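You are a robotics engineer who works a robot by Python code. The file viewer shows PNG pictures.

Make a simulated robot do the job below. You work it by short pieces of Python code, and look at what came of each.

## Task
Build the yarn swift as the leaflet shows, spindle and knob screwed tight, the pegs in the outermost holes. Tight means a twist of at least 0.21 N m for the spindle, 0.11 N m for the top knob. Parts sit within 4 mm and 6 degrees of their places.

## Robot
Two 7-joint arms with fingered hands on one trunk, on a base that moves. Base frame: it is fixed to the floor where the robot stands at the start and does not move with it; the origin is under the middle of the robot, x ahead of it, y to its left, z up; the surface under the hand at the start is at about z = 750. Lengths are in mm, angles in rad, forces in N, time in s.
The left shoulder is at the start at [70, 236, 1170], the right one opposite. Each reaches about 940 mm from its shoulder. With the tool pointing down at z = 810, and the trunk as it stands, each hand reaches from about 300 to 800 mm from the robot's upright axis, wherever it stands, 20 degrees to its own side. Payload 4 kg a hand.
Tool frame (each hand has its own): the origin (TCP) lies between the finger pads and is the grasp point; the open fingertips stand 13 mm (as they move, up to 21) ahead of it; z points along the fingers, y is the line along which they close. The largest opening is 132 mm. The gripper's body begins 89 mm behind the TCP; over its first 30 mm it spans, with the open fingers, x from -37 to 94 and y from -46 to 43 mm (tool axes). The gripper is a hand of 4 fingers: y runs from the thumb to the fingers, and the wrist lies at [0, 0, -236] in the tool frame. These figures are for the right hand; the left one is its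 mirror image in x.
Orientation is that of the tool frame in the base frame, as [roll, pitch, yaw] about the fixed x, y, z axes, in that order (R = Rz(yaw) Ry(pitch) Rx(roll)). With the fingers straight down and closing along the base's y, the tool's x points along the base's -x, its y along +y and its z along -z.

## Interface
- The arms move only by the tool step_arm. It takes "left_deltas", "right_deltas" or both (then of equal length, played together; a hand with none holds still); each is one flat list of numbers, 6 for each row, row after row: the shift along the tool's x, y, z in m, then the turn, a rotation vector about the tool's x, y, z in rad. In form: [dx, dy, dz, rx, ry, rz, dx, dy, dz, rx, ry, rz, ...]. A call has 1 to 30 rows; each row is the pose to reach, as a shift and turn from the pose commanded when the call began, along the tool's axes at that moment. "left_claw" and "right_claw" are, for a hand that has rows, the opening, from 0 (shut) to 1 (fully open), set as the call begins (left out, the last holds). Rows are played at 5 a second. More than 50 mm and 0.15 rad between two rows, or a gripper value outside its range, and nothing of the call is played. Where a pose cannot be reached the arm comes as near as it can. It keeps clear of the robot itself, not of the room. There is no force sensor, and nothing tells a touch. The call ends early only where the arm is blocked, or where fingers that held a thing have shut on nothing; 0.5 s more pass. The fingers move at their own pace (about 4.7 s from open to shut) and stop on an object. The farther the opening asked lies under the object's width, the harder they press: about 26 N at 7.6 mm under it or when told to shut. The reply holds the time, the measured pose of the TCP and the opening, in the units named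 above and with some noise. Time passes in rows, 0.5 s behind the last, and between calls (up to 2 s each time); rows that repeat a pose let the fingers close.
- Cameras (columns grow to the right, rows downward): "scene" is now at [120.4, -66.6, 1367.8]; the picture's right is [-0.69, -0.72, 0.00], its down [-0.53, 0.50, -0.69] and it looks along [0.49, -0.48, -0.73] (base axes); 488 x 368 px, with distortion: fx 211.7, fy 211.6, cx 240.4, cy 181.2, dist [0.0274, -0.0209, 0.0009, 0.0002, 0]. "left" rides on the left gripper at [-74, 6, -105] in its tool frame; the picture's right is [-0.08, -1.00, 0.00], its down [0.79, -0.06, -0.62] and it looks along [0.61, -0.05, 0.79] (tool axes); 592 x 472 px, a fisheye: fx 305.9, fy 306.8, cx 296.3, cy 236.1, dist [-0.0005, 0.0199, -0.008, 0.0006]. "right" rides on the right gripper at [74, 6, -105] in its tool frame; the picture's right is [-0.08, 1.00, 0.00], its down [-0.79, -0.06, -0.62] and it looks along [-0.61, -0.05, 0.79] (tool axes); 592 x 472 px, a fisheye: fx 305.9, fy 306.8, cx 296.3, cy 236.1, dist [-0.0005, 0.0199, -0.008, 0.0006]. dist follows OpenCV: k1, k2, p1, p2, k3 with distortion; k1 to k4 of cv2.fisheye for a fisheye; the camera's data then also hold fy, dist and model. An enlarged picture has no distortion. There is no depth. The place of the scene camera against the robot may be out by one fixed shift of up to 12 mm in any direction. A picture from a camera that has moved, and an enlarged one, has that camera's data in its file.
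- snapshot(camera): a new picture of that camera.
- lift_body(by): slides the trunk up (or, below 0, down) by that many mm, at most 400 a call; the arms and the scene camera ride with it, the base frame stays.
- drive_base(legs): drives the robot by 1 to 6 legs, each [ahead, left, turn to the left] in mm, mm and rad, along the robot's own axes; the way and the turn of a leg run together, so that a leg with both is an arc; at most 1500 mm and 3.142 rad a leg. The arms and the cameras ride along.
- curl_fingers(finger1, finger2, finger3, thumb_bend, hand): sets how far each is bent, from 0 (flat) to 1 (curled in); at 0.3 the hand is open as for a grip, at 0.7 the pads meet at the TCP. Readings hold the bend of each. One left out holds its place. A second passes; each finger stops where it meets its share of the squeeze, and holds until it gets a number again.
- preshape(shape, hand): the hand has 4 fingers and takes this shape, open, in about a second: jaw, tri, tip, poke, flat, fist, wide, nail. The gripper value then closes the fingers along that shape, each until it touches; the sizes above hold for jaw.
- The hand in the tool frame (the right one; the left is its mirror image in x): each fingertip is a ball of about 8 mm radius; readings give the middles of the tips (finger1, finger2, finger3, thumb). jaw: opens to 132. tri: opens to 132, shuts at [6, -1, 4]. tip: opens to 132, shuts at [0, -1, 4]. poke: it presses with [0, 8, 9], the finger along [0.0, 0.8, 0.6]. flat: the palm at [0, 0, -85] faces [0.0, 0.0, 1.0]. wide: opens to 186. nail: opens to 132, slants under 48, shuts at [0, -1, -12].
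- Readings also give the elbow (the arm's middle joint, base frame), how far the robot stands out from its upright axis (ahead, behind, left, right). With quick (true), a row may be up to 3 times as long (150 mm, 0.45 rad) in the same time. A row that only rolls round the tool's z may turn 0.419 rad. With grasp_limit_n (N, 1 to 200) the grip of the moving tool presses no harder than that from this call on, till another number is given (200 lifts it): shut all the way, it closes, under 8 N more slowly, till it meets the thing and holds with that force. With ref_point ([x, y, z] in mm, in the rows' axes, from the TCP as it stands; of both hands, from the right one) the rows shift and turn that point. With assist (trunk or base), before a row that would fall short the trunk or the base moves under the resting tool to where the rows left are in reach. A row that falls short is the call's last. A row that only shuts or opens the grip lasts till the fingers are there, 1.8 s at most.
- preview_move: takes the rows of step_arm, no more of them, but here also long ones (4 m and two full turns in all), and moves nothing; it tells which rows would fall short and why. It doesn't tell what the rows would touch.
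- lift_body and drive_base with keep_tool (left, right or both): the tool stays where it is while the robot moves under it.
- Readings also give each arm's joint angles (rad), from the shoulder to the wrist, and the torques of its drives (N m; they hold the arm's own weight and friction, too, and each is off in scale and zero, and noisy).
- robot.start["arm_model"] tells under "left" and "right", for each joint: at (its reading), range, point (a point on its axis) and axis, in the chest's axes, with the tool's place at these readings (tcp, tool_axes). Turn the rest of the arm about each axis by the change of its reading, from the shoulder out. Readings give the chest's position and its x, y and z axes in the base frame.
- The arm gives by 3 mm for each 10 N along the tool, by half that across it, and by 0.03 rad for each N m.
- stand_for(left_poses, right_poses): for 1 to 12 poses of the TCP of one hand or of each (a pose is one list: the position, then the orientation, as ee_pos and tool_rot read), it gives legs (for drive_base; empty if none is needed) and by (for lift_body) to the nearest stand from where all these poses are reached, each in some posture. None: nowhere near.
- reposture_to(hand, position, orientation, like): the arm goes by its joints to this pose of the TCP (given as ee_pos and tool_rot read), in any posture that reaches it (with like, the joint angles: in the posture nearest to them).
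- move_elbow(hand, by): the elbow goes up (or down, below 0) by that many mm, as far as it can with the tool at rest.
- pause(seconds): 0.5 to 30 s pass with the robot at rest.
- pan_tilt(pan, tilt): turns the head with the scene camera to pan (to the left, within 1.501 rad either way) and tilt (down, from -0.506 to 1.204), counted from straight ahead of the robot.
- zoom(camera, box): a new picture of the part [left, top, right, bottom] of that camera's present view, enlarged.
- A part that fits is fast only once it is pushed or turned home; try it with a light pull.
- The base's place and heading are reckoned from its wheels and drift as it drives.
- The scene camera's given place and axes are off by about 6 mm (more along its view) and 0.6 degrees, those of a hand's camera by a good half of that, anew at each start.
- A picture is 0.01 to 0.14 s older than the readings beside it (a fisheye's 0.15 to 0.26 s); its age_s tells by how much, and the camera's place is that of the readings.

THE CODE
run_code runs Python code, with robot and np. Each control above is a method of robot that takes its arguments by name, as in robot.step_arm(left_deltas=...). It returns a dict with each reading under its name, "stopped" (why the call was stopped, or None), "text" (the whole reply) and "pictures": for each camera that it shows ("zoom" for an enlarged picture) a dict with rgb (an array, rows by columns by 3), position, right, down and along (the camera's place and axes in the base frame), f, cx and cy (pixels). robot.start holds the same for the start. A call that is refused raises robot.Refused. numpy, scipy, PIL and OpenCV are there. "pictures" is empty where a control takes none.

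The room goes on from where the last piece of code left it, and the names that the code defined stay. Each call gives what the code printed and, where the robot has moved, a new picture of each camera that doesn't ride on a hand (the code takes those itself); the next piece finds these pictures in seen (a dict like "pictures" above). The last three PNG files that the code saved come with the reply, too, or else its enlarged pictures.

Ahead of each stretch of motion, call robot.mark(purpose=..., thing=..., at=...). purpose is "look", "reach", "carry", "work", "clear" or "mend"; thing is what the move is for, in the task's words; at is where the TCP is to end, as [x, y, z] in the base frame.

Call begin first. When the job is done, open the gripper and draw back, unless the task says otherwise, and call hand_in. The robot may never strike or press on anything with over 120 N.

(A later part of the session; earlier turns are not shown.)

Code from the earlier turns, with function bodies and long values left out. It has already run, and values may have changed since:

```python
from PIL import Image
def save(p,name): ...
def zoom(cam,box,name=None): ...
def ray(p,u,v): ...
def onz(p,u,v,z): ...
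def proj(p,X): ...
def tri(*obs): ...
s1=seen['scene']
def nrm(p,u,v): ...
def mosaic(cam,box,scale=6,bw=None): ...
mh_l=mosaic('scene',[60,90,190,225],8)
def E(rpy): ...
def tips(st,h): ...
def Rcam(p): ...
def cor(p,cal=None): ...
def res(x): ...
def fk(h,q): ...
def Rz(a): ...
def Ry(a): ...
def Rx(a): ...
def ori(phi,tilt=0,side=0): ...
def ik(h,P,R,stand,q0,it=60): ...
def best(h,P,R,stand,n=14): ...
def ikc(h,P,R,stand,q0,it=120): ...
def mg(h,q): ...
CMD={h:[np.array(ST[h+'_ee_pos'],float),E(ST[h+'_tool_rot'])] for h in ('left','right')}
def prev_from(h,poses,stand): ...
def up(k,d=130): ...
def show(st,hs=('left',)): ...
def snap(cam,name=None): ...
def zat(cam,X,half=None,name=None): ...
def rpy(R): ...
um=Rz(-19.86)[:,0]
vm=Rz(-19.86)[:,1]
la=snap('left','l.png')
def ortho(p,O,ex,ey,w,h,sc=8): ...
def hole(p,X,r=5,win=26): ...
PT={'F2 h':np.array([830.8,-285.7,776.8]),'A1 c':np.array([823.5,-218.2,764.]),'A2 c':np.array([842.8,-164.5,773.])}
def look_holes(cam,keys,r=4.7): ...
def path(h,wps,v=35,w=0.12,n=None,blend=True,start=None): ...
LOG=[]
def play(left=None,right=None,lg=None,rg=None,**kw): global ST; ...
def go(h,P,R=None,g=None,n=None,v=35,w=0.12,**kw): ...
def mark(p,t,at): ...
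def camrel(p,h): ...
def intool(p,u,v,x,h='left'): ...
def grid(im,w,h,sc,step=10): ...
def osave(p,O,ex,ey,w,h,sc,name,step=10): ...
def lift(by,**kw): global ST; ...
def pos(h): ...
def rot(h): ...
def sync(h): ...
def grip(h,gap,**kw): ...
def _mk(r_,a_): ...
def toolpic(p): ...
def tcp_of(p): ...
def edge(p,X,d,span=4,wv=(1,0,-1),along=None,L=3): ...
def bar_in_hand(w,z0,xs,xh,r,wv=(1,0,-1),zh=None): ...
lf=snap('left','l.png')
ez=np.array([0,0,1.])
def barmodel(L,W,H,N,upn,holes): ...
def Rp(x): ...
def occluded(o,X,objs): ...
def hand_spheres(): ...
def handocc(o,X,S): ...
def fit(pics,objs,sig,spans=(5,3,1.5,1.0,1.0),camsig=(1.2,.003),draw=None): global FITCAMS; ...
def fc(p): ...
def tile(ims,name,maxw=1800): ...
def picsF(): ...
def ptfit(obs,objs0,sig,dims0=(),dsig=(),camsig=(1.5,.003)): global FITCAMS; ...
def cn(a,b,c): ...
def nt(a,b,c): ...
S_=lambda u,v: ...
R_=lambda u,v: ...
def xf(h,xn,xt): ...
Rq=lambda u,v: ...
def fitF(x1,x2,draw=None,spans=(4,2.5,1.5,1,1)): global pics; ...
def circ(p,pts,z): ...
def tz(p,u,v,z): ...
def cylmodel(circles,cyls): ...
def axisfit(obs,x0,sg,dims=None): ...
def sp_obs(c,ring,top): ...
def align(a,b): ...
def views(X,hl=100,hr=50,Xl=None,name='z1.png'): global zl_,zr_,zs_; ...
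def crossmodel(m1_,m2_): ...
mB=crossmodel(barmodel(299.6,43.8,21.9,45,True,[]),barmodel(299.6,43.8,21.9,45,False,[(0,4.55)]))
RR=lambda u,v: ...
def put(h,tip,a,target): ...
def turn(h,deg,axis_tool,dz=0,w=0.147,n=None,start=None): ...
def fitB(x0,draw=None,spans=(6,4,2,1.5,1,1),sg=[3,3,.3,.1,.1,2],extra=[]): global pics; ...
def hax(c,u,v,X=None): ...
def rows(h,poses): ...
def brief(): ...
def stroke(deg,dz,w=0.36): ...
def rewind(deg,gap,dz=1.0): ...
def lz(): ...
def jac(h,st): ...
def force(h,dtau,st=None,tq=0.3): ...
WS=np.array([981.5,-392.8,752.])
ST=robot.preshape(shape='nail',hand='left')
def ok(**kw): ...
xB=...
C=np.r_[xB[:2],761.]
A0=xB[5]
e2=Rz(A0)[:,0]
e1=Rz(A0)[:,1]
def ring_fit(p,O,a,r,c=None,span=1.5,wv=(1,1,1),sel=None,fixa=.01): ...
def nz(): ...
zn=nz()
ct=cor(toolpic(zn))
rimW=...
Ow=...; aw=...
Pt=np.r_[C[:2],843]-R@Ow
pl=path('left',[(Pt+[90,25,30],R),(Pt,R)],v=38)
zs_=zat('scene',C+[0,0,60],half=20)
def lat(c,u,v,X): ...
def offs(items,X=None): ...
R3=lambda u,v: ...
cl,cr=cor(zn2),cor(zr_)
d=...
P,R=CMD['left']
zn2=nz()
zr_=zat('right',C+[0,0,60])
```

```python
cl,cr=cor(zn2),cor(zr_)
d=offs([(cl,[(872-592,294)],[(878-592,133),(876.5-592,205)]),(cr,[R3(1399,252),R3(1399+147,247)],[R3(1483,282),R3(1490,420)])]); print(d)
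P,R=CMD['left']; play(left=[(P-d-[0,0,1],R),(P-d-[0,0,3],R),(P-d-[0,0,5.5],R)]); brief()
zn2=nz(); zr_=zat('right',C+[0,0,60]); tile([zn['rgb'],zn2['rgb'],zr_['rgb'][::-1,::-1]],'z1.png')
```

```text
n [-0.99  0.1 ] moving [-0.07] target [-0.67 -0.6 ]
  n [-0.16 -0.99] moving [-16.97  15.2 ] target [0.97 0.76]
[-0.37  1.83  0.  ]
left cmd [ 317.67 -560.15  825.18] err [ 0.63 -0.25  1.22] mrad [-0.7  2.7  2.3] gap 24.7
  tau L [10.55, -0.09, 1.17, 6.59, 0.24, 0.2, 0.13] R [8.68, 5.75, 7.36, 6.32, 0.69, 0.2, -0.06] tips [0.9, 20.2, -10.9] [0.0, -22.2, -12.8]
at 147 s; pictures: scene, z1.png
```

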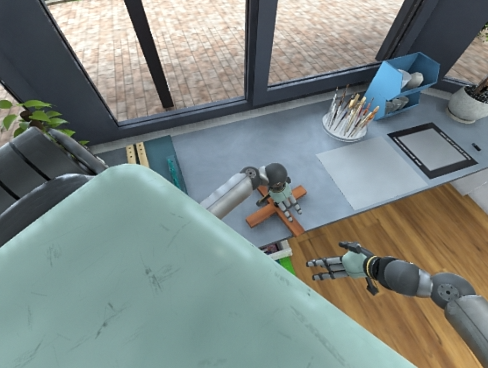

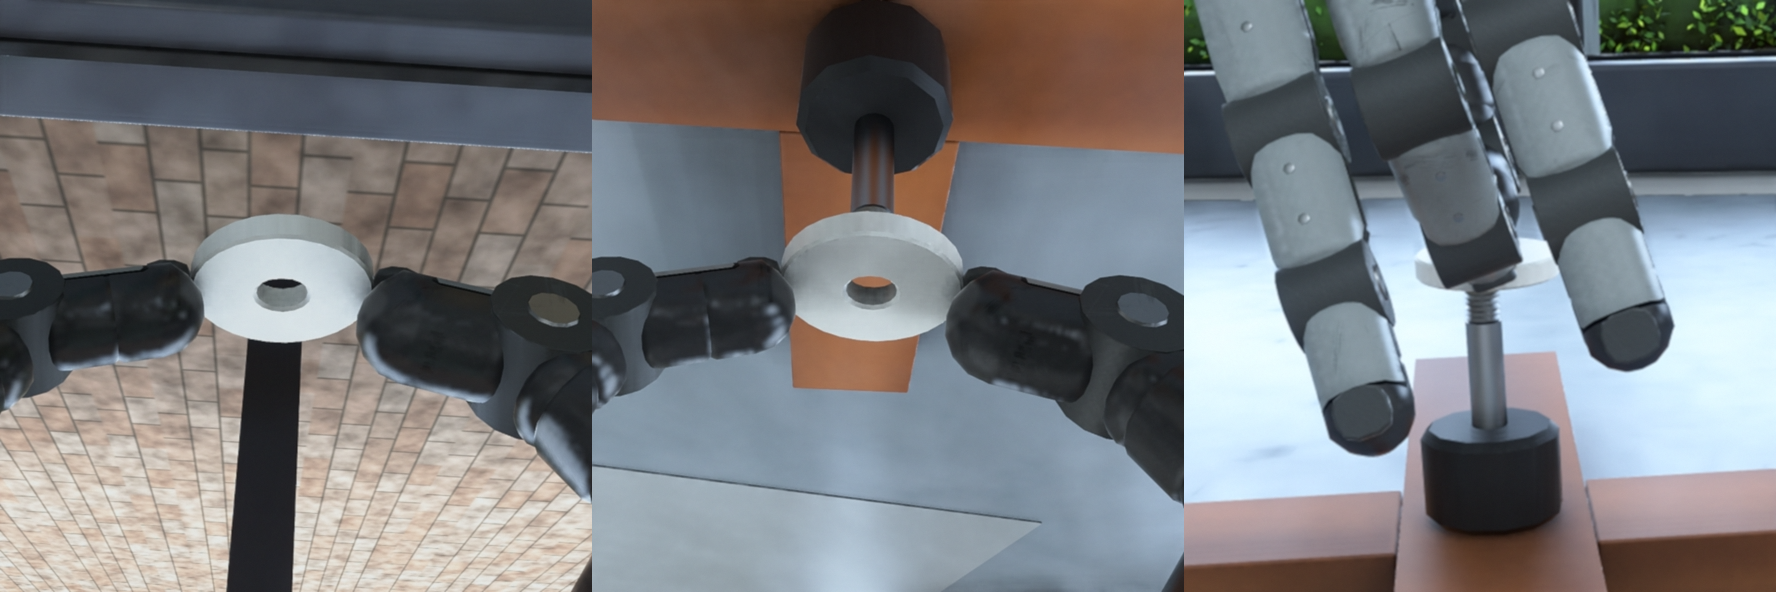

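```python
def settle():
    global ST
    old=ST; ST=robot.pause(seconds=0.5); LOG.append(ST); print('settled',pos('left'),pos('left')-old['left_ee_pos'])
settle()
zn2=nz(); zr_=zat('right',C+[0,0,60]); tile([zn['rgb'],zn2['rgb'],zr_['rgb'][::-1,::-1]],'z1.png')
```

```text
settled [ 318.4 -560.4  826.6] [0.1 0.  0.2]
at 148 s; pictures: scene, z1.png
```

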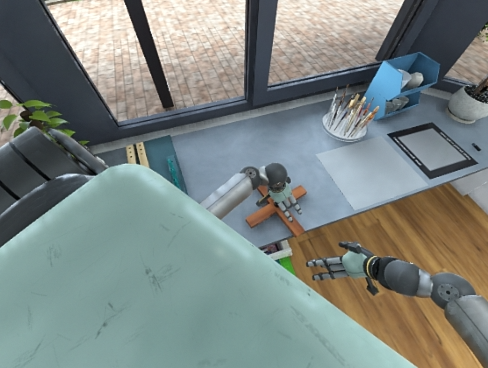

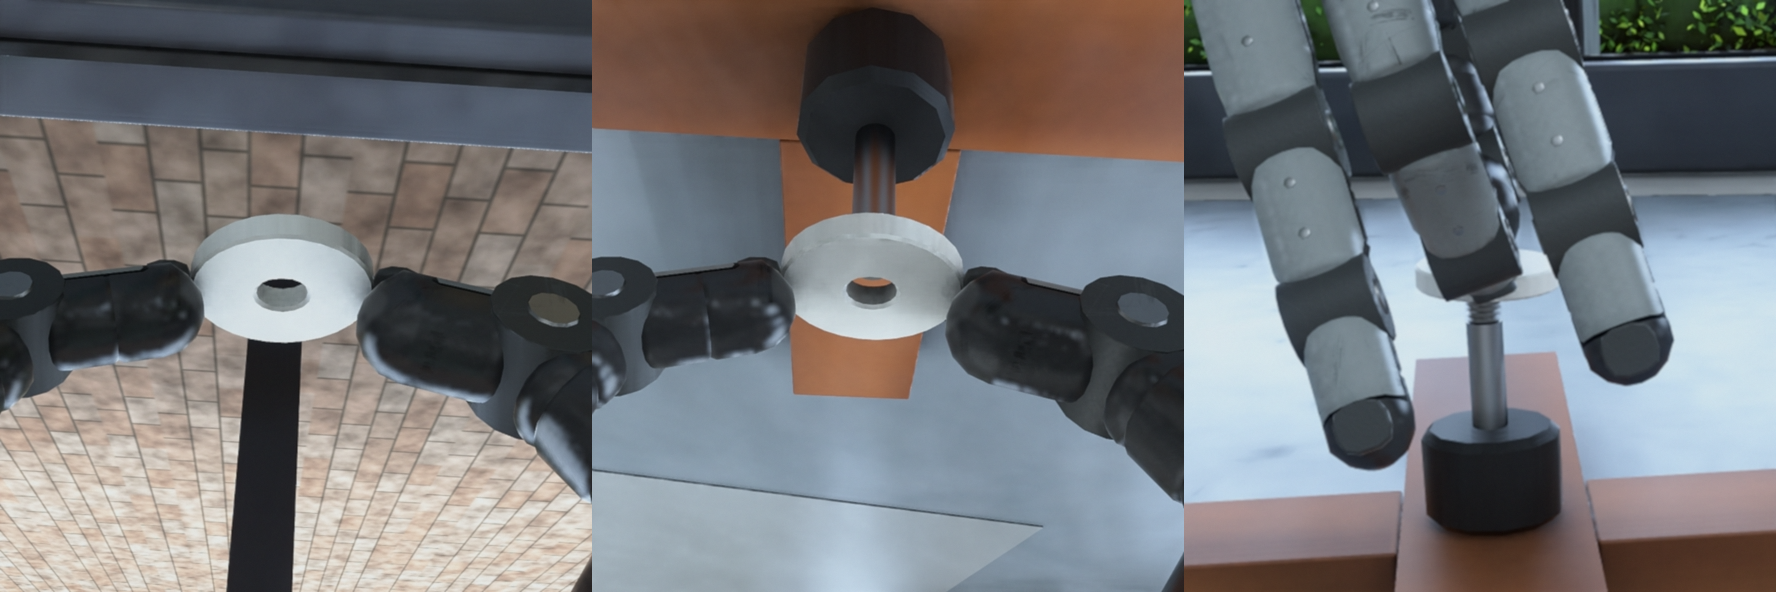

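```python
P,R=CMD['left']; P=P+0.9*e1
play(left=[(P-[0,0,dz],R) for dz in (0.3,2,5,9,14,19,24,27,27.5)]); brief()
zn2=nz(); zr_=zat('right',C+[0,0,60]); tile([zn2['rgb'],zr_['rgb'][::-1,::-1]],'z1.png')
```

```text
left cmd [ 317.81 -559.26  797.68] err [ 1.19 -0.24  1.12] mrad [-0.7  2.7  2.3] gap 25.3
  tau L [10.09, -0.48, 1.27, 6.74, 0.02, 0.35, 0.06] R [8.47, 5.87, 7.72, 5.93, 0.74, 0.28, -0.07] tips [0.9, 20.2, -10.9] [0.2, -22.9, -12.4]
at 150 s; pictures: scene, z1.png
```

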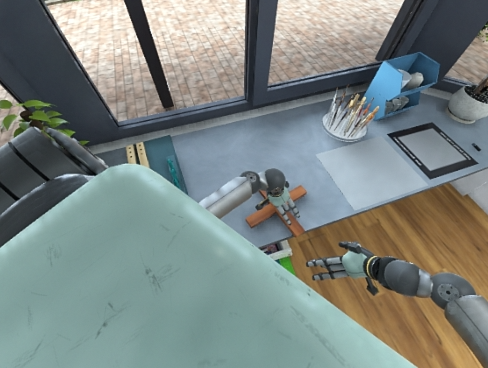

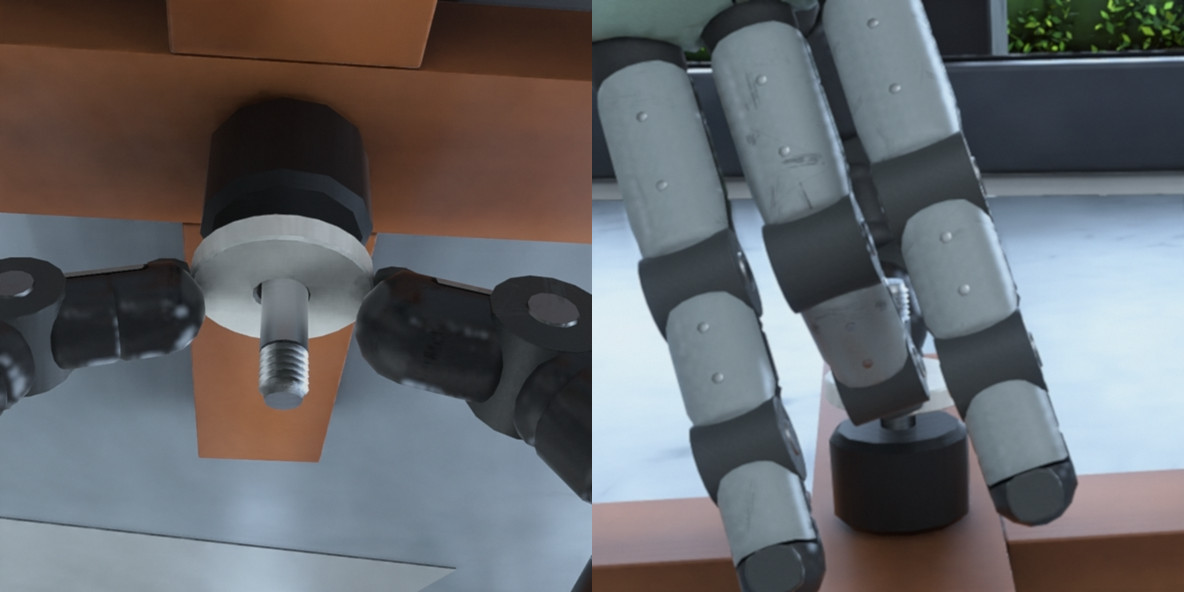

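```python
P,R=CMD['left']
play(left=[(P-[0,0,dz],R) for dz in (3,5)])
mark('clear','washer',P+[0,0,55])
P,R=CMD['left']
play(left=[(P,R)]*3+path('left',[(P+[0,0,55],R)],v=25),lg=44,grasp_limit_n=200)
ST=robot.preshape(shape='jaw',hand='left')
zr_w=zat('right',C+[0,0,45])
A1c=np.array([822.5,-216.5,763.5]); u1=Rz(-19.2)[:,0]; g=A1c-60*u1
mark('reach','lower arm',np.r_[g[:2],770])
pl=path('left',[(np.array([560,-440,915]),ori(30,-6)),(np.r_[g[:2]-[5,30],915],ori(-19.2)),(np.r_[g[:2],835],ori(-19.2))],v=42,w=0.14); ok(left=pl)
play(left=pl+[pl[-1]],lg=39); show(ST)
zl_=snap('left'); tile([zr_w['rgb'][::-1,::-1],zl_['rgb']],'z1.png')
PT['A1 c']=A1c.copy(); look_holes('left',['A1 c','A2 c'],r=4.4)
zw=zoom('left',[150,0,440,200]); zw['cam']='left'; zw['st']=ST; print(tcp_of(zw)[0])
osave(zw,np.r_[tcp_of(zw)[0][:2],772.5]+40*u1,-Rz(-19.2)[:,1],u1,180,160,6,'o1.png')
```

```text
left cmd [ 317.81 -559.26  792.68] err [ 0.29 -0.54  1.82] mrad [-2.6  3.1  2.3] gap 25.3
left cmd [ 317.81 -559.26  847.68] err [ 0.79 -0.94  1.22] mrad [-2.6  3.1  2.3] gap 42.7
left cmd [ 765.84 -196.77  835.  ] err [ 0.86 -0.33  0.4 ] mrad [-0.6  0.2  4.5] gap 39.5
t 161.2 stopped None chest [66.4, -72.2, 1411.0]
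left [766.7, -197.1, 835.4] [-3.141, 0.0, 2.811] gap 39.5 
 q [0.253, 1.515, -1.183, 1.365, -0.646, 0.115, -2.201] 
 tau [5.29, 19.73, 5.48, -3.0, -0.1, -0.2, 0.02] 
 tips [[-23.0, 27.1, 5.1], [0.6, 27.3, 4.5], [22.4, 26.6, 4.5], [-0.2, -28.4, 3.0]] elbow [661.3, -57.5, 1365.4]
   * left joints allow a turn about the tool's z of [0.698, -5.061]
A1 c [ 823.16 -216.41  763.5 ] d [0.66 0.09 0.  ] r 4.42 e 0.03 [291.79 329.73]
A2 c [ 841.6  -165.77  773.  ] d [-1.2  -1.27  0.  ] r 4.40 e 0.03 [351.87 355.63]
[ 766.01 -197.72  837.07]
at 161 s; pictures: scene, z1.png, o1.png
```

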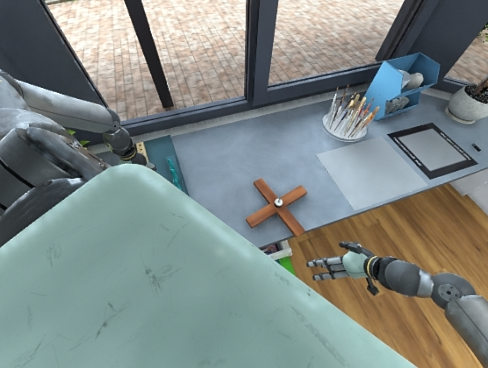

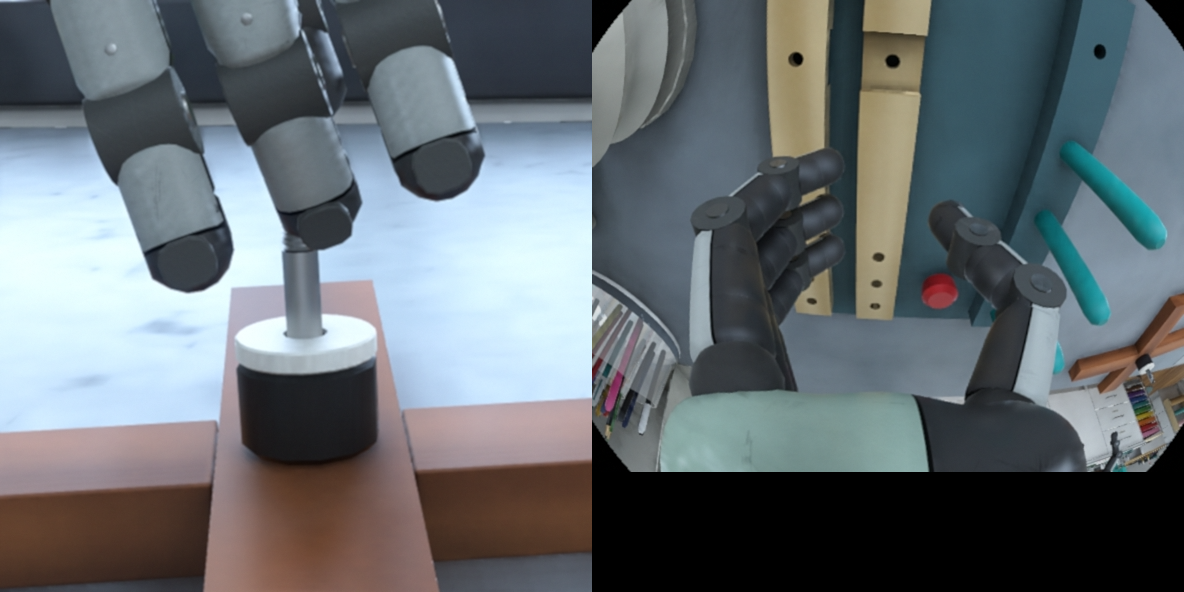

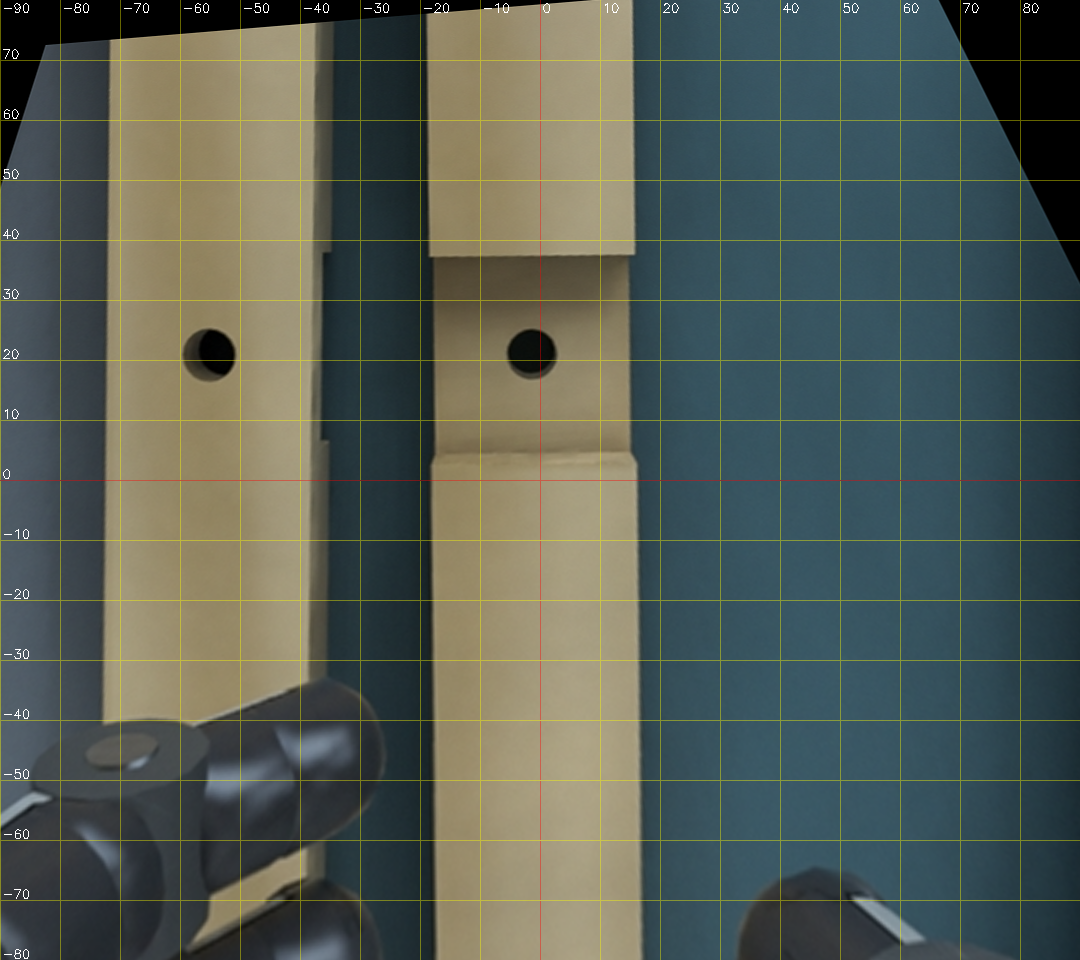

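```python
v1=Rz(-19.2)[:,1]; P,R=CMD['left']
Pg=P+0.3*v1+[0,0,770.5-837.0]; Rg=ori(-18.7)
for ph in (81,-99):
    Pt=np.r_[(C-61*Rz(ph)[:,0])[:2],852]
    seq=[(Pg,Rg),(Pg+[0,0,140],Rg),(np.array([600,-400,915]),ori((-19*2+ph)/3)),(Pt+[60,30,40],ori(ph)),(Pt,ori(ph)),(Pt-[0,0,42],ori(ph))]
    print(ph,robot.preview_move(left_deltas=rows('left',seq))['text'].split('\n')[0])
```

```text
81 every row is in reach
-99 every row is in reach
at 161 s; pictures: scene
```

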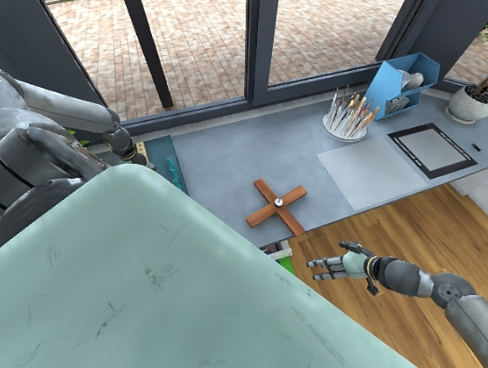

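```python
go('left',Pg+[0,0,.7],Rg,v=15); show(ST)
grip('left',0); show(ST)
zl_=snap('left')
a0=bar_in_hand(34,-2,[-95,-35,80,120],-61,4.4,zh=7)
```

```text
left cmd [ 765.94 -196.48  769.2 ] err [ 1.46 -1.62  1.9 ] mrad [ 2.4 -4.  -2.2] gap 39.5
t 163.0 stopped None chest [66.0, -72.4, 1411.0]
left [767.4, -198.1, 771.1] [3.138, 0.003, 2.813] gap 39.5 
 q [0.255, 1.326, -1.204, 1.136, -0.618, 0.122, -2.281] 
 tau [3.86, 19.34, 3.69, -2.67, -0.01, -0.27, 0.12] 
 tips [[-23.0, 26.0, 4.9], [0.6, 27.3, 4.5], [22.4, 26.6, 4.5], [-0.2, -28.4, 3.0]] elbow [649.4, -76.7, 1304.5]
   * left joints allow a turn about the tool's z of [0.698, -6.283]
left cmd [ 765.94 -196.48  769.2 ] err [ 1.86 -1.12  2.  ] mrad [ 0.5 -3.4 -2.2] gap 30.4
t 164.3 stopped None chest [66.3, -72.4, 1411.0]
left [767.8, -197.6, 771.2] [3.14, 0.003, 2.813] gap 30.4 
 q [0.253, 1.326, -1.204, 1.134, -0.614, 0.124, -2.281] 
 tau [4.86, 18.76, 4.33, -2.92, -0.11, -0.02, 0.02] 
 tips [[-23.5, 22.2, 4.8], [-0.8, 22.3, 5.2], [23.2, 21.5, 4.7], [-0.3, -23.5, 2.7]] elbow [649.4, -76.7, 1304.5]
   * left joints allow a turn about the tool's z of [0.698, -6.283]
x -95 edges 18.20 -16.35 mid [-94.73   0.99  -3.72]
x -35 edges 17.65 -16.80 mid [-35.56   0.49  -3.41]
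x 80 edges 16.70 -17.80 mid [77.71 -0.47 -3.57]
x 120 edges 16.35 -18.10 mid [117.42  -0.8   -3.41]
hole (array([-59.29,   0.54,   7.  ]), array([282.17, 357.31]), np.float64(4.466545296565132), np.float64(0.027267656583518374))
at 164 s; pictures: scene, 615_zoom.png, 617_zoom.png, 619_zoom.png
```

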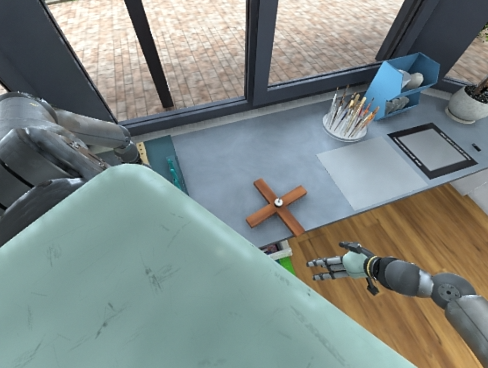

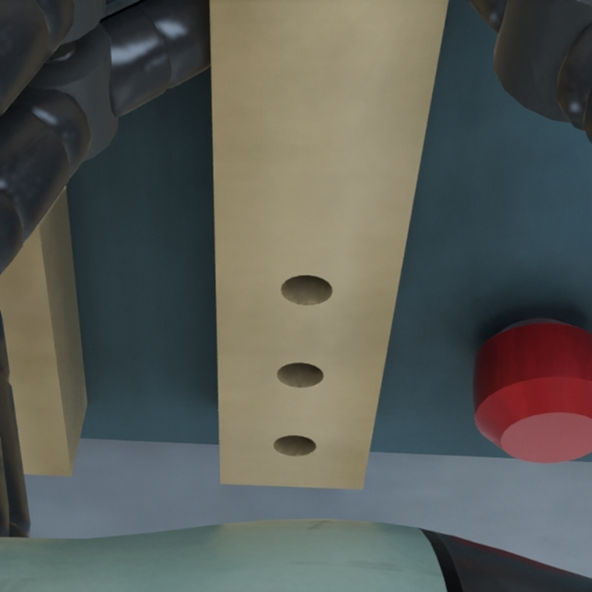

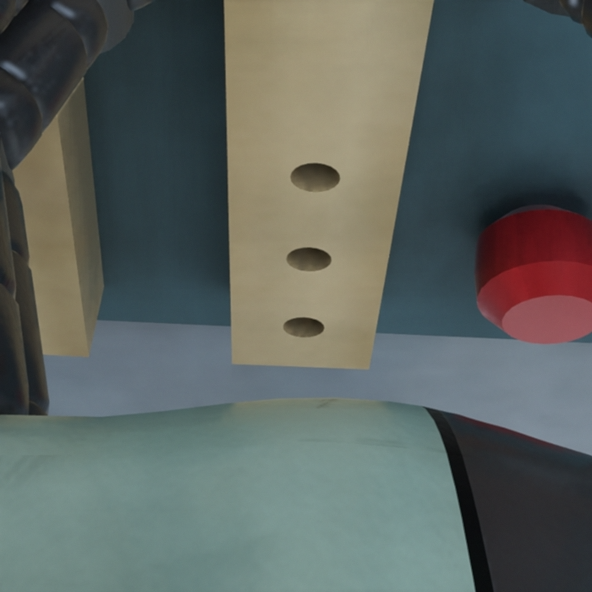

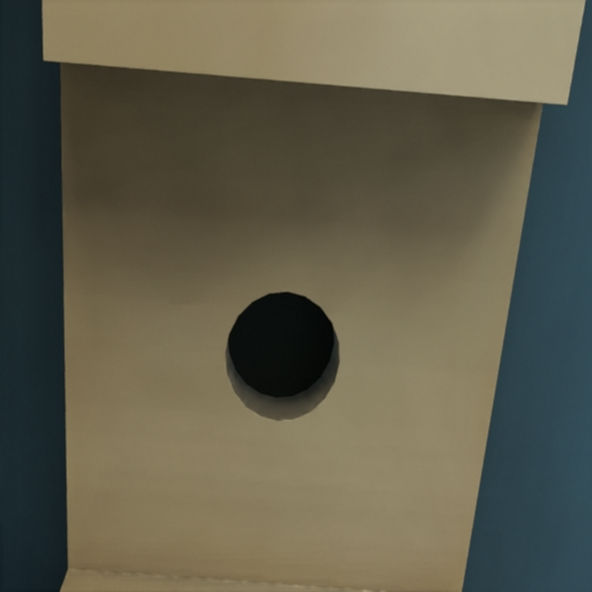

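```python
ph=A0-90-0.47; Rt=ori(ph,1.3); Pt=np.r_[C[:2],827+12+9]-Rt@[-59.4,.5,5.5]
mark('carry','lower arm',Pt-[0,0,41])
sync('left'); P,R=CMD['left']
pl=path('left',[(P+[0,0,25],R)],n=3)
pl+=path('left',[(P+[0,0,145],ori(-18.7,1.3)),(np.array([600,-400,915]),ori(-50,1.3)),(Pt+[60,30,35],Rt),(Pt,Rt)],v=36,w=0.11,start=pl[-1]); print(len(pl)); ok(left=pl)
play(left=pl); settle(); show(ST)
a1=bar_in_hand(34,-3,[-95,-35,80,120],-59.4,4.4,zh=6.5)
zl_=zat('left',C+[0,0,80],half=70); zr_=zat('right',C+[0,0,60]); zs_=zat('scene',C+[0,0,60],half=60); tile([zl_['rgb'],zr_['rgb'][::-1,::-1],zs_['rgb']],'z1.png')
```

```text
26
left cmd [ 328.65 -497.9   852.15] err [-0.85  0.5  -1.45] mrad [-2.2  0.8  1.9] gap 29.8
settled [ 328.  -497.5  850.7] [ 0.2 -0.1  0. ]
t 171.0 stopped None chest [64.3, -75.0, 1410.6]
left [328.0, -497.5, 850.7] [3.142, 0.025, 1.407] gap 29.8 
 q [1.033, 0.625, -1.595, 1.588, -1.192, -0.442, -2.616] 
 tau [17.34, 1.73, 8.03, 1.61, 0.14, -0.22, 0.05] 
 tips [[-23.5, 22.2, 4.8], [-0.8, 22.3, 5.2], [23.2, 21.5, 4.7], [-0.3, -23.5, 2.7]] elbow [539.8, -321.2, 1255.7]
x -95 edges 17.65 -16.00 mid [-95.18   0.78  -1.88]
x -35 edges 17.30 -16.60 mid [-34.87   0.34  -2.68]
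x 80 edges 16.70 -17.70 mid [78.16 -0.44 -4.25]
x 120 edges 16.55 -18.00 mid [116.85  -0.63  -4.71]
hole (array([-59.5 ,   0.43,   6.5 ]), array([289.76, 331.49]), np.float64(4.400559349658826), np.float64(0.03157121578969857))
at 171 s; pictures: scene, z1.png
```

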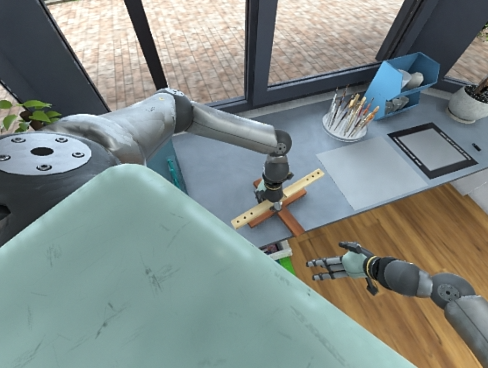

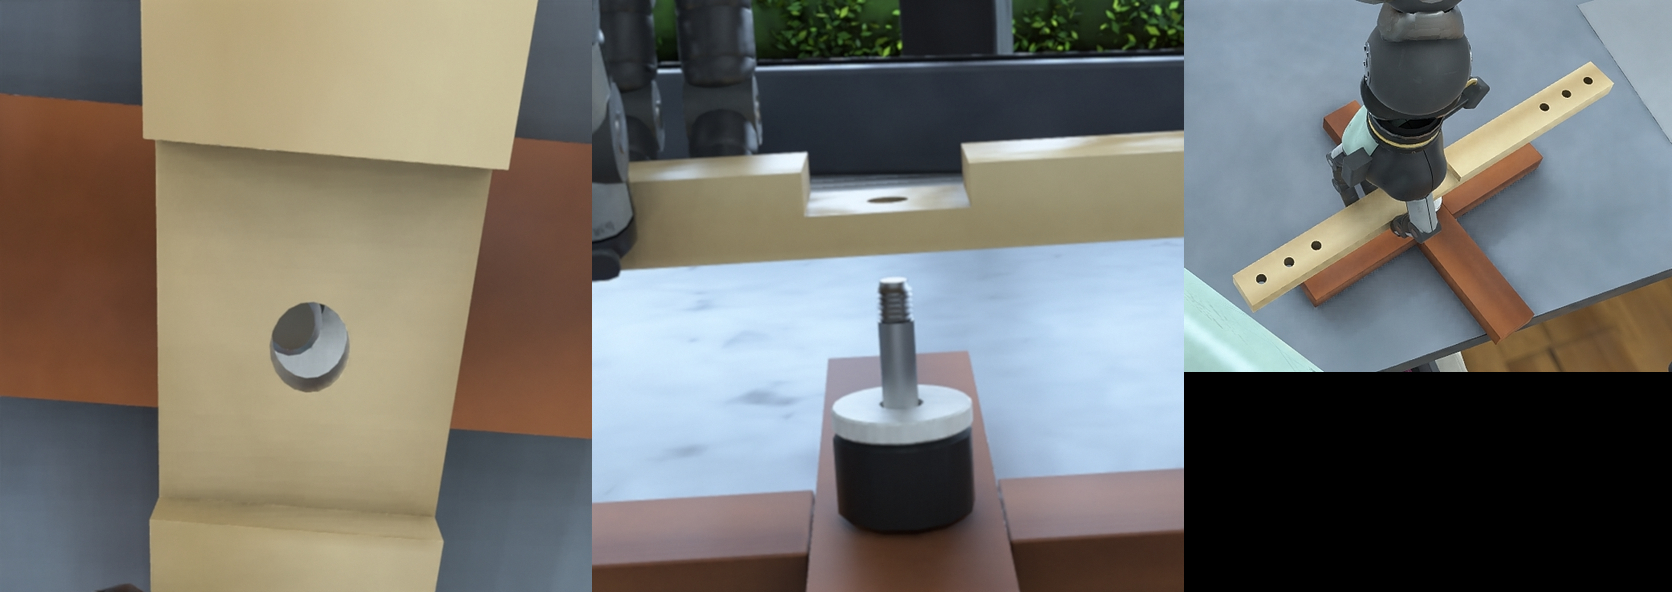

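```python
cl,cr=cor(zl_),cor(zr_)
hz=hax(cr,*RR(887.5,199.5))[2]; sz=hax(cr,*RR(892.5,280))[2]; print(hz,sz,tcp_of(zl_)[0])
hp=onz(cl,309.5,347,hz+1); sp=onz(cl,294,322,sz+1); print(hp,sp,Rz(A0).T@(hp-sp))
print(lat(cr,*RR(887.5,199.5),C),lat(cr,*RR(892.5,280),C))
d=np.r_[(hp-sp)[:2],0]
P,R=CMD['left']; R2=ori(ph,0.75); P2=P+R@[-59.4,.5,6.5]-R2@[-59.4,.5,6.5]-d-[0,0,hz-sz-9-1.5]
go('left',P2,R2,n=3); settle()
zl_=zat('left',C+[0,0,70]); zr_=zat('right',C+[0,0,60]); tile([zl_['rgb'],zr_['rgb'][::-1,::-1]],'z1.png')
```

```text
843.7776272963276 826.0403063531364 [ 327.17 -497.98  851.48]
[ 317.83 -556.73  844.78] [ 319.33 -557.29  827.04] [-1.56  0.31 17.74]
(array([-0.16, -0.99,  0.  ]), np.float64(0.3803076952592188)) (array([-0.16, -0.99,  0.  ]), np.float64(0.44498027419957803))
left cmd [ 330.14 -498.51  845.48] err [ 0.16 -0.49 -1.58] mrad [-6.1 -0.6  1. ] gap 29.7
settled [ 330.3 -498.9  843.9] [0.  0.1 0. ]
at 172 s; pictures: scene, z1.png
```

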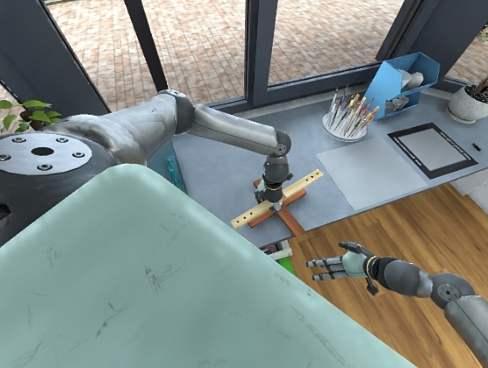

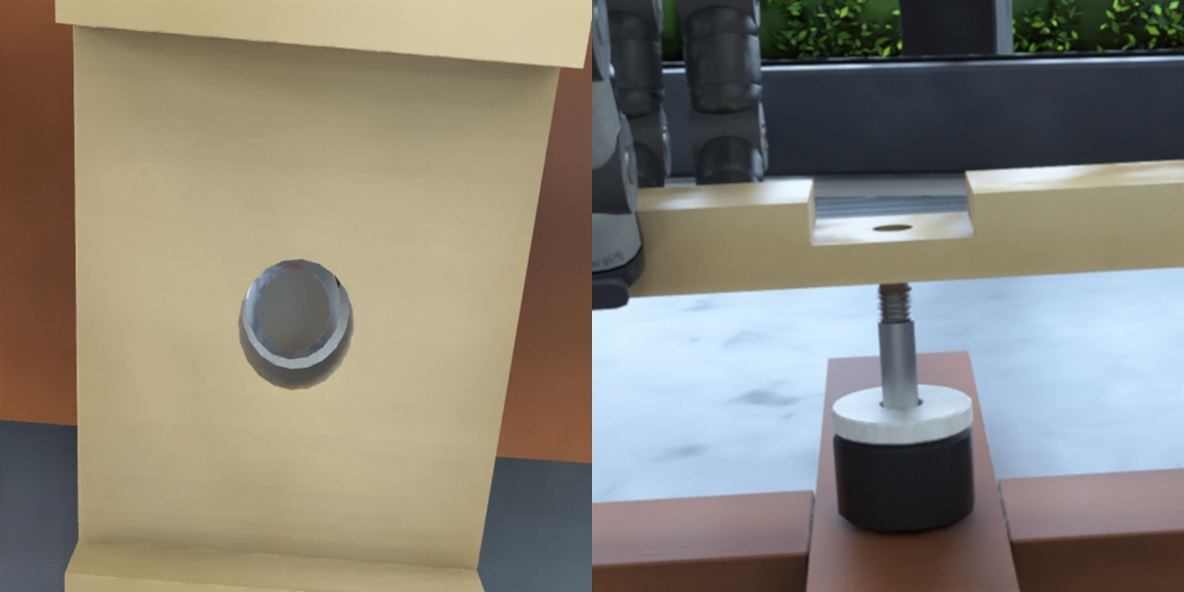

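```python
P,R=CMD['left']; P=P+0.2*e1+0.1*e2
play(left=[(P-[0,0,dz],R) for dz in (1.5,4,8,13,19,24,28,30.5,31)]); show(ST)
zl_=zat('left',C+[0,0,50],half=70); zr_=zat('right',C+[0,0,60]); zs_=zat('scene',C+[0,0,60],half=60); tile([zl_['rgb'],zr_['rgb'][::-1,::-1],zs_['rgb']],'z1.png')
```

```text
left cmd [ 330.27 -498.33  814.48] err [-1.07  0.53 -0.78] mrad [-5.8 -4.7  1. ] gap 29.8
t 174.6 stopped None chest [64.3, -74.9, 1410.6]
left [329.2, -497.8, 813.7] [3.136, 0.018, 1.406] gap 29.8 
 q [0.99, 0.586, -1.627, 1.482, -1.11, -0.443, -2.695] 
 tau [16.75, 2.19, 7.61, 2.01, 0.16, -0.29, 0.06] 
 tips [[-23.5, 22.2, 4.8], [-0.8, 22.3, 5.2], [23.2, 21.5, 4.7], [-0.2, -23.9, 3.8]] elbow [526.8, -320.3, 1240.0]
   * left joints allow a turn about the tool's z of [0.698, -5.934]
at 175 s; pictures: scene, z1.png
```

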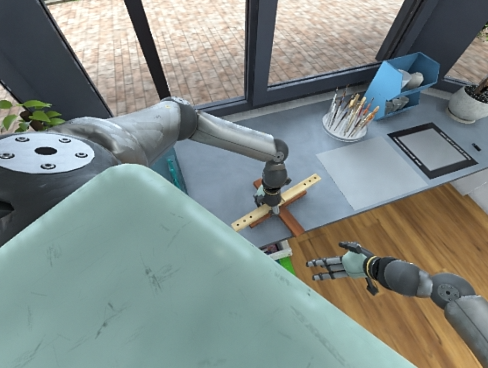

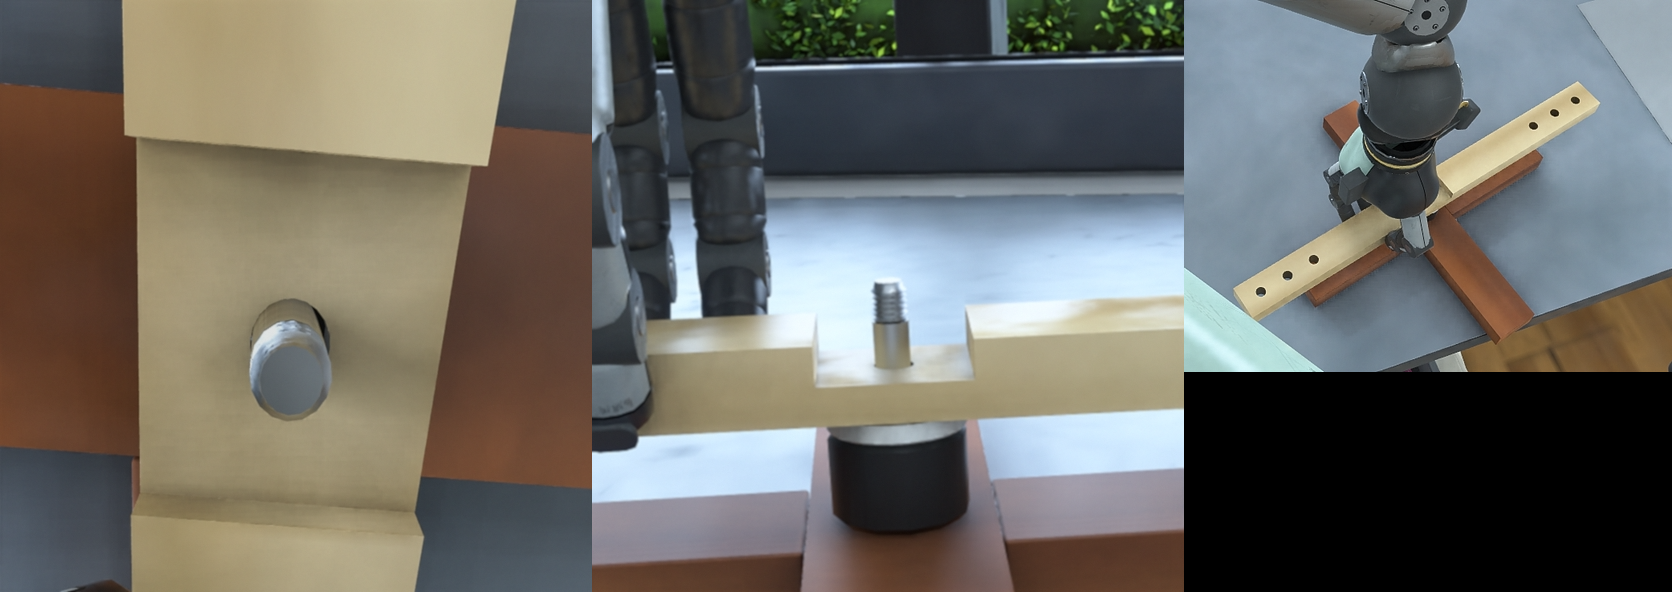

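```python
A2c=np.array([841.6,-165.8,772.5]); uv_=lambda X:np.array([(X-A2c)@um,(X-A2c)@vm,X[2]])
for u,v in ((114,60),(105,20),(100,105),(70,130)): print('saucer',uv_(onz(cor(la),u,v,762)))
for z in (860,890,920): print('rim',uv_(onz(cor(la),7,100,z)),uv_(onz(cor(lf),30,270,z)),uv_(onz(cor(mh_l),600,480,z)),uv_(onz(cor(mh_l),400,580,z)))
Image.fromarray(s1['rgb'][40:260,260:470]).resize((1050,1100),Image.BICUBIC).save('z1.png')
Image.fromarray(lf['rgb']).resize((1184,944),Image.BICUBIC).save('z2.png')
```

```text
saucer [ 27.17  70.73 762.  ]
saucer [ 70.98  78.25 762.  ]
saucer [-20.19  96.04 762.  ]
saucer [-46.21 147.54 762.  ]
rim [ 20.04 131.61 860.  ] [-19.18 136.8  860.  ] [ 80.92 101.16 860.  ] [ 18.09 184.55 860.  ]
rim [ 24.35  95.1  890.  ] [ 16.01  89.06 890.  ] [ 33.98  87.23 890.  ] [-25.13 165.69 890.  ]
rim [ 28.66  58.58 920.  ] [ 51.21  41.31 920.  ] [-12.97  73.31 920.  ] [-68.36 146.82 920.  ]
at 175 s; pictures: z1.png, z2.png
```

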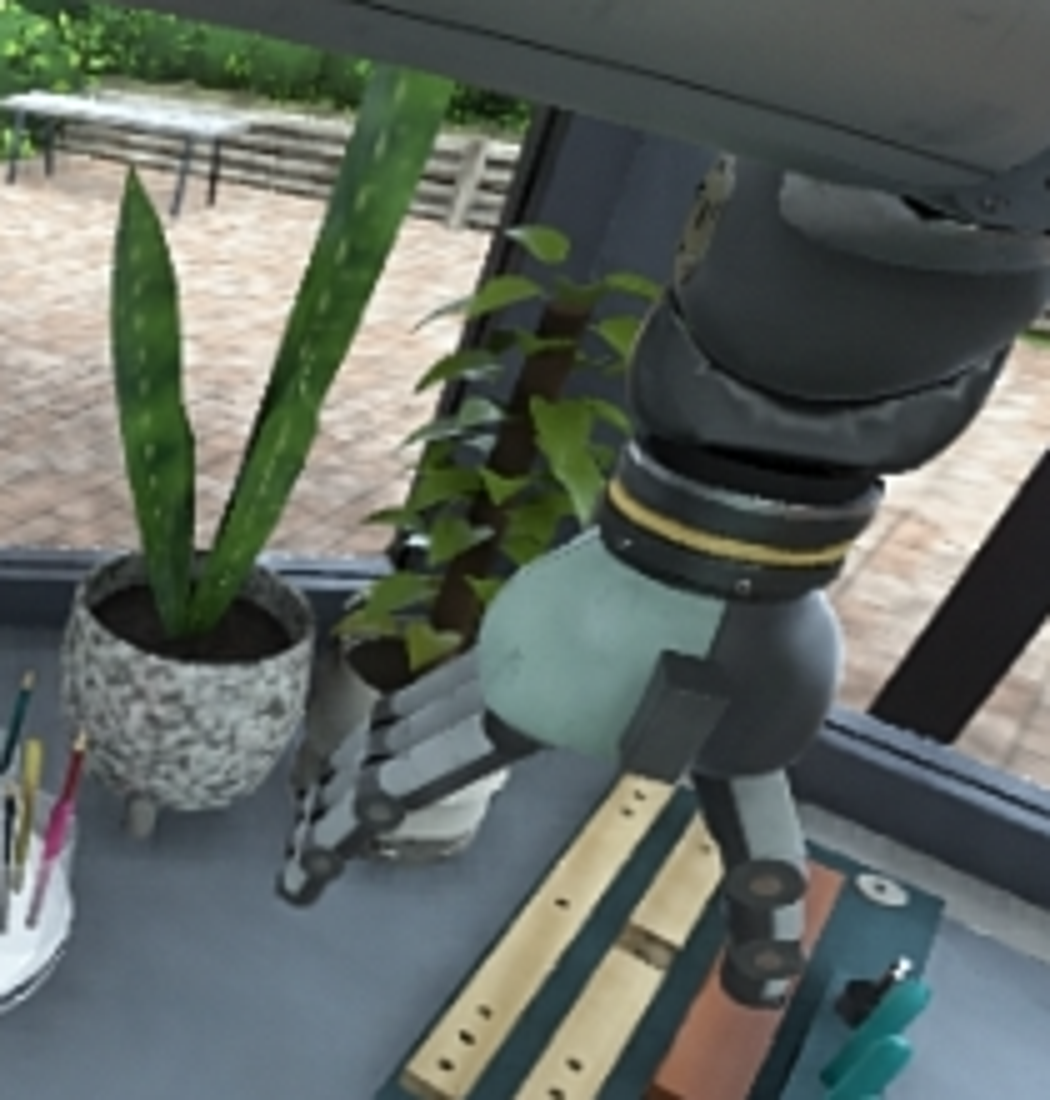

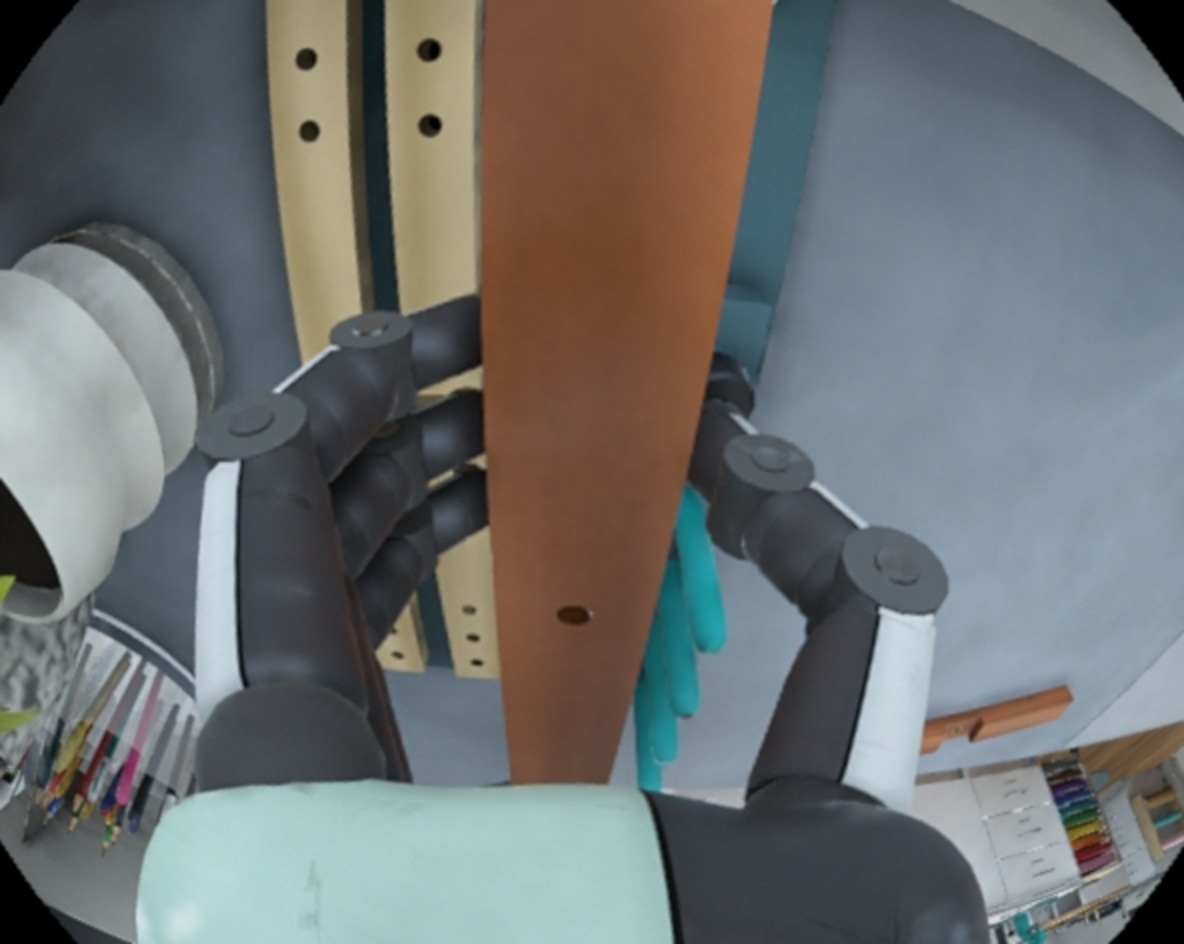

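```python
P,R=CMD['left']; g=A2c-60*um
pl=[(P,R)]*2+path('left',[(P+[0,0,40],R),(np.array([560,-380,915]),ori(-55)),(np.r_[g[:2]-[20,40],912],ori(-19.9)),(np.r_[g[:2],830],ori(-19.9))],v=42,w=0.14); ok(left=pl)
mark('reach','upper arm',np.r_[g[:2],770])
play(left=pl+[pl[-1]],lg=44); show(ST)
look_holes('left',['A2 c'],r=4.4)
zw=zoom('left',[150,0,440,200]); zw['cam']='left'; zw['st']=ST; print(tcp_of(zw)[0])
o_=grid(ortho(zw,np.r_[tcp_of(zw)[0][:2],772.5]+40*um,-vm,um,120,150,4),120,150,4)
holesA=[(0,4.4)]+[(s_*x,4.75) for s_ in (-1,1) for x in (142,172,202)]
mA1=barmodel(440,34,18,35,True,holesA); mA2=barmodel(440,34,18,35,False,holesA)
def picsA(): return [zat('scene',C+[0,0,50]+k*95*e1) for k in (-1,1)]+[zat('right',C+[0,0,40],half=60),zat('right',C+[0,0,40],half=170)]
xB,xA1=fit(picsA(),[(mB,xB),(mA1,np.r_[C[:2],798.5,0,0,A0+90])],[[2,2,.3,.1,.1,1],[2,2,1,1,1,2]],spans=(6,4,2,1.5,1,1),camsig=(1.5,.002),draw='f.png'); print(xB,xA1)
tile([o_,snap('left')['rgb']],'z1.png')
```

```text
left cmd [ 785.17 -145.42  830.  ] err [-2.57  2.32 -0.8 ] mrad [ 3.1  1.  -2.3] gap 43.6
t 180.3 stopped None chest [67.1, -72.5, 1410.4]
left [782.6, -143.1, 829.2] [3.139, -0.002, 2.792] gap 43.6 
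 q [0.693, 1.553, -1.805, 1.337, -0.476, 0.199, -2.206] 
 tau [3.59, 16.97, 3.84, -3.32, 0.06, -0.22, 0.11] 
 tips [[-22.4, 30.5, 6.1], [0.5, 29.2, 5.5], [22.4, 29.8, 4.6], [-0.3, -31.4, 2.7]] elbow [660.7, -52.5, 1375.7]
   * left joints allow a turn about the tool's z of [0.698, -5.061]
A2 c [ 843.78 -159.47  773.  ] d [0.98 5.03 0.  ] r 4.29 e 0.03 [249.93 342.7 ]
[ 781.77 -144.31  829.68]
scene [-0.89 -0.09 -0.57] [0.97 0.59 0.93]
right [-0.61  0.64 -0.84] [0.12 1.76 1.11]
sd of last-first [0.13 0.1  0.13 0.22 0.12 0.06]
[ 319.76 -557.24  749.59    0.01    0.01   -9.02] [ 319.4  -556.7   798.37   -0.04   -0.1    80.74]
at 180 s; pictures: scene, z1.png
```

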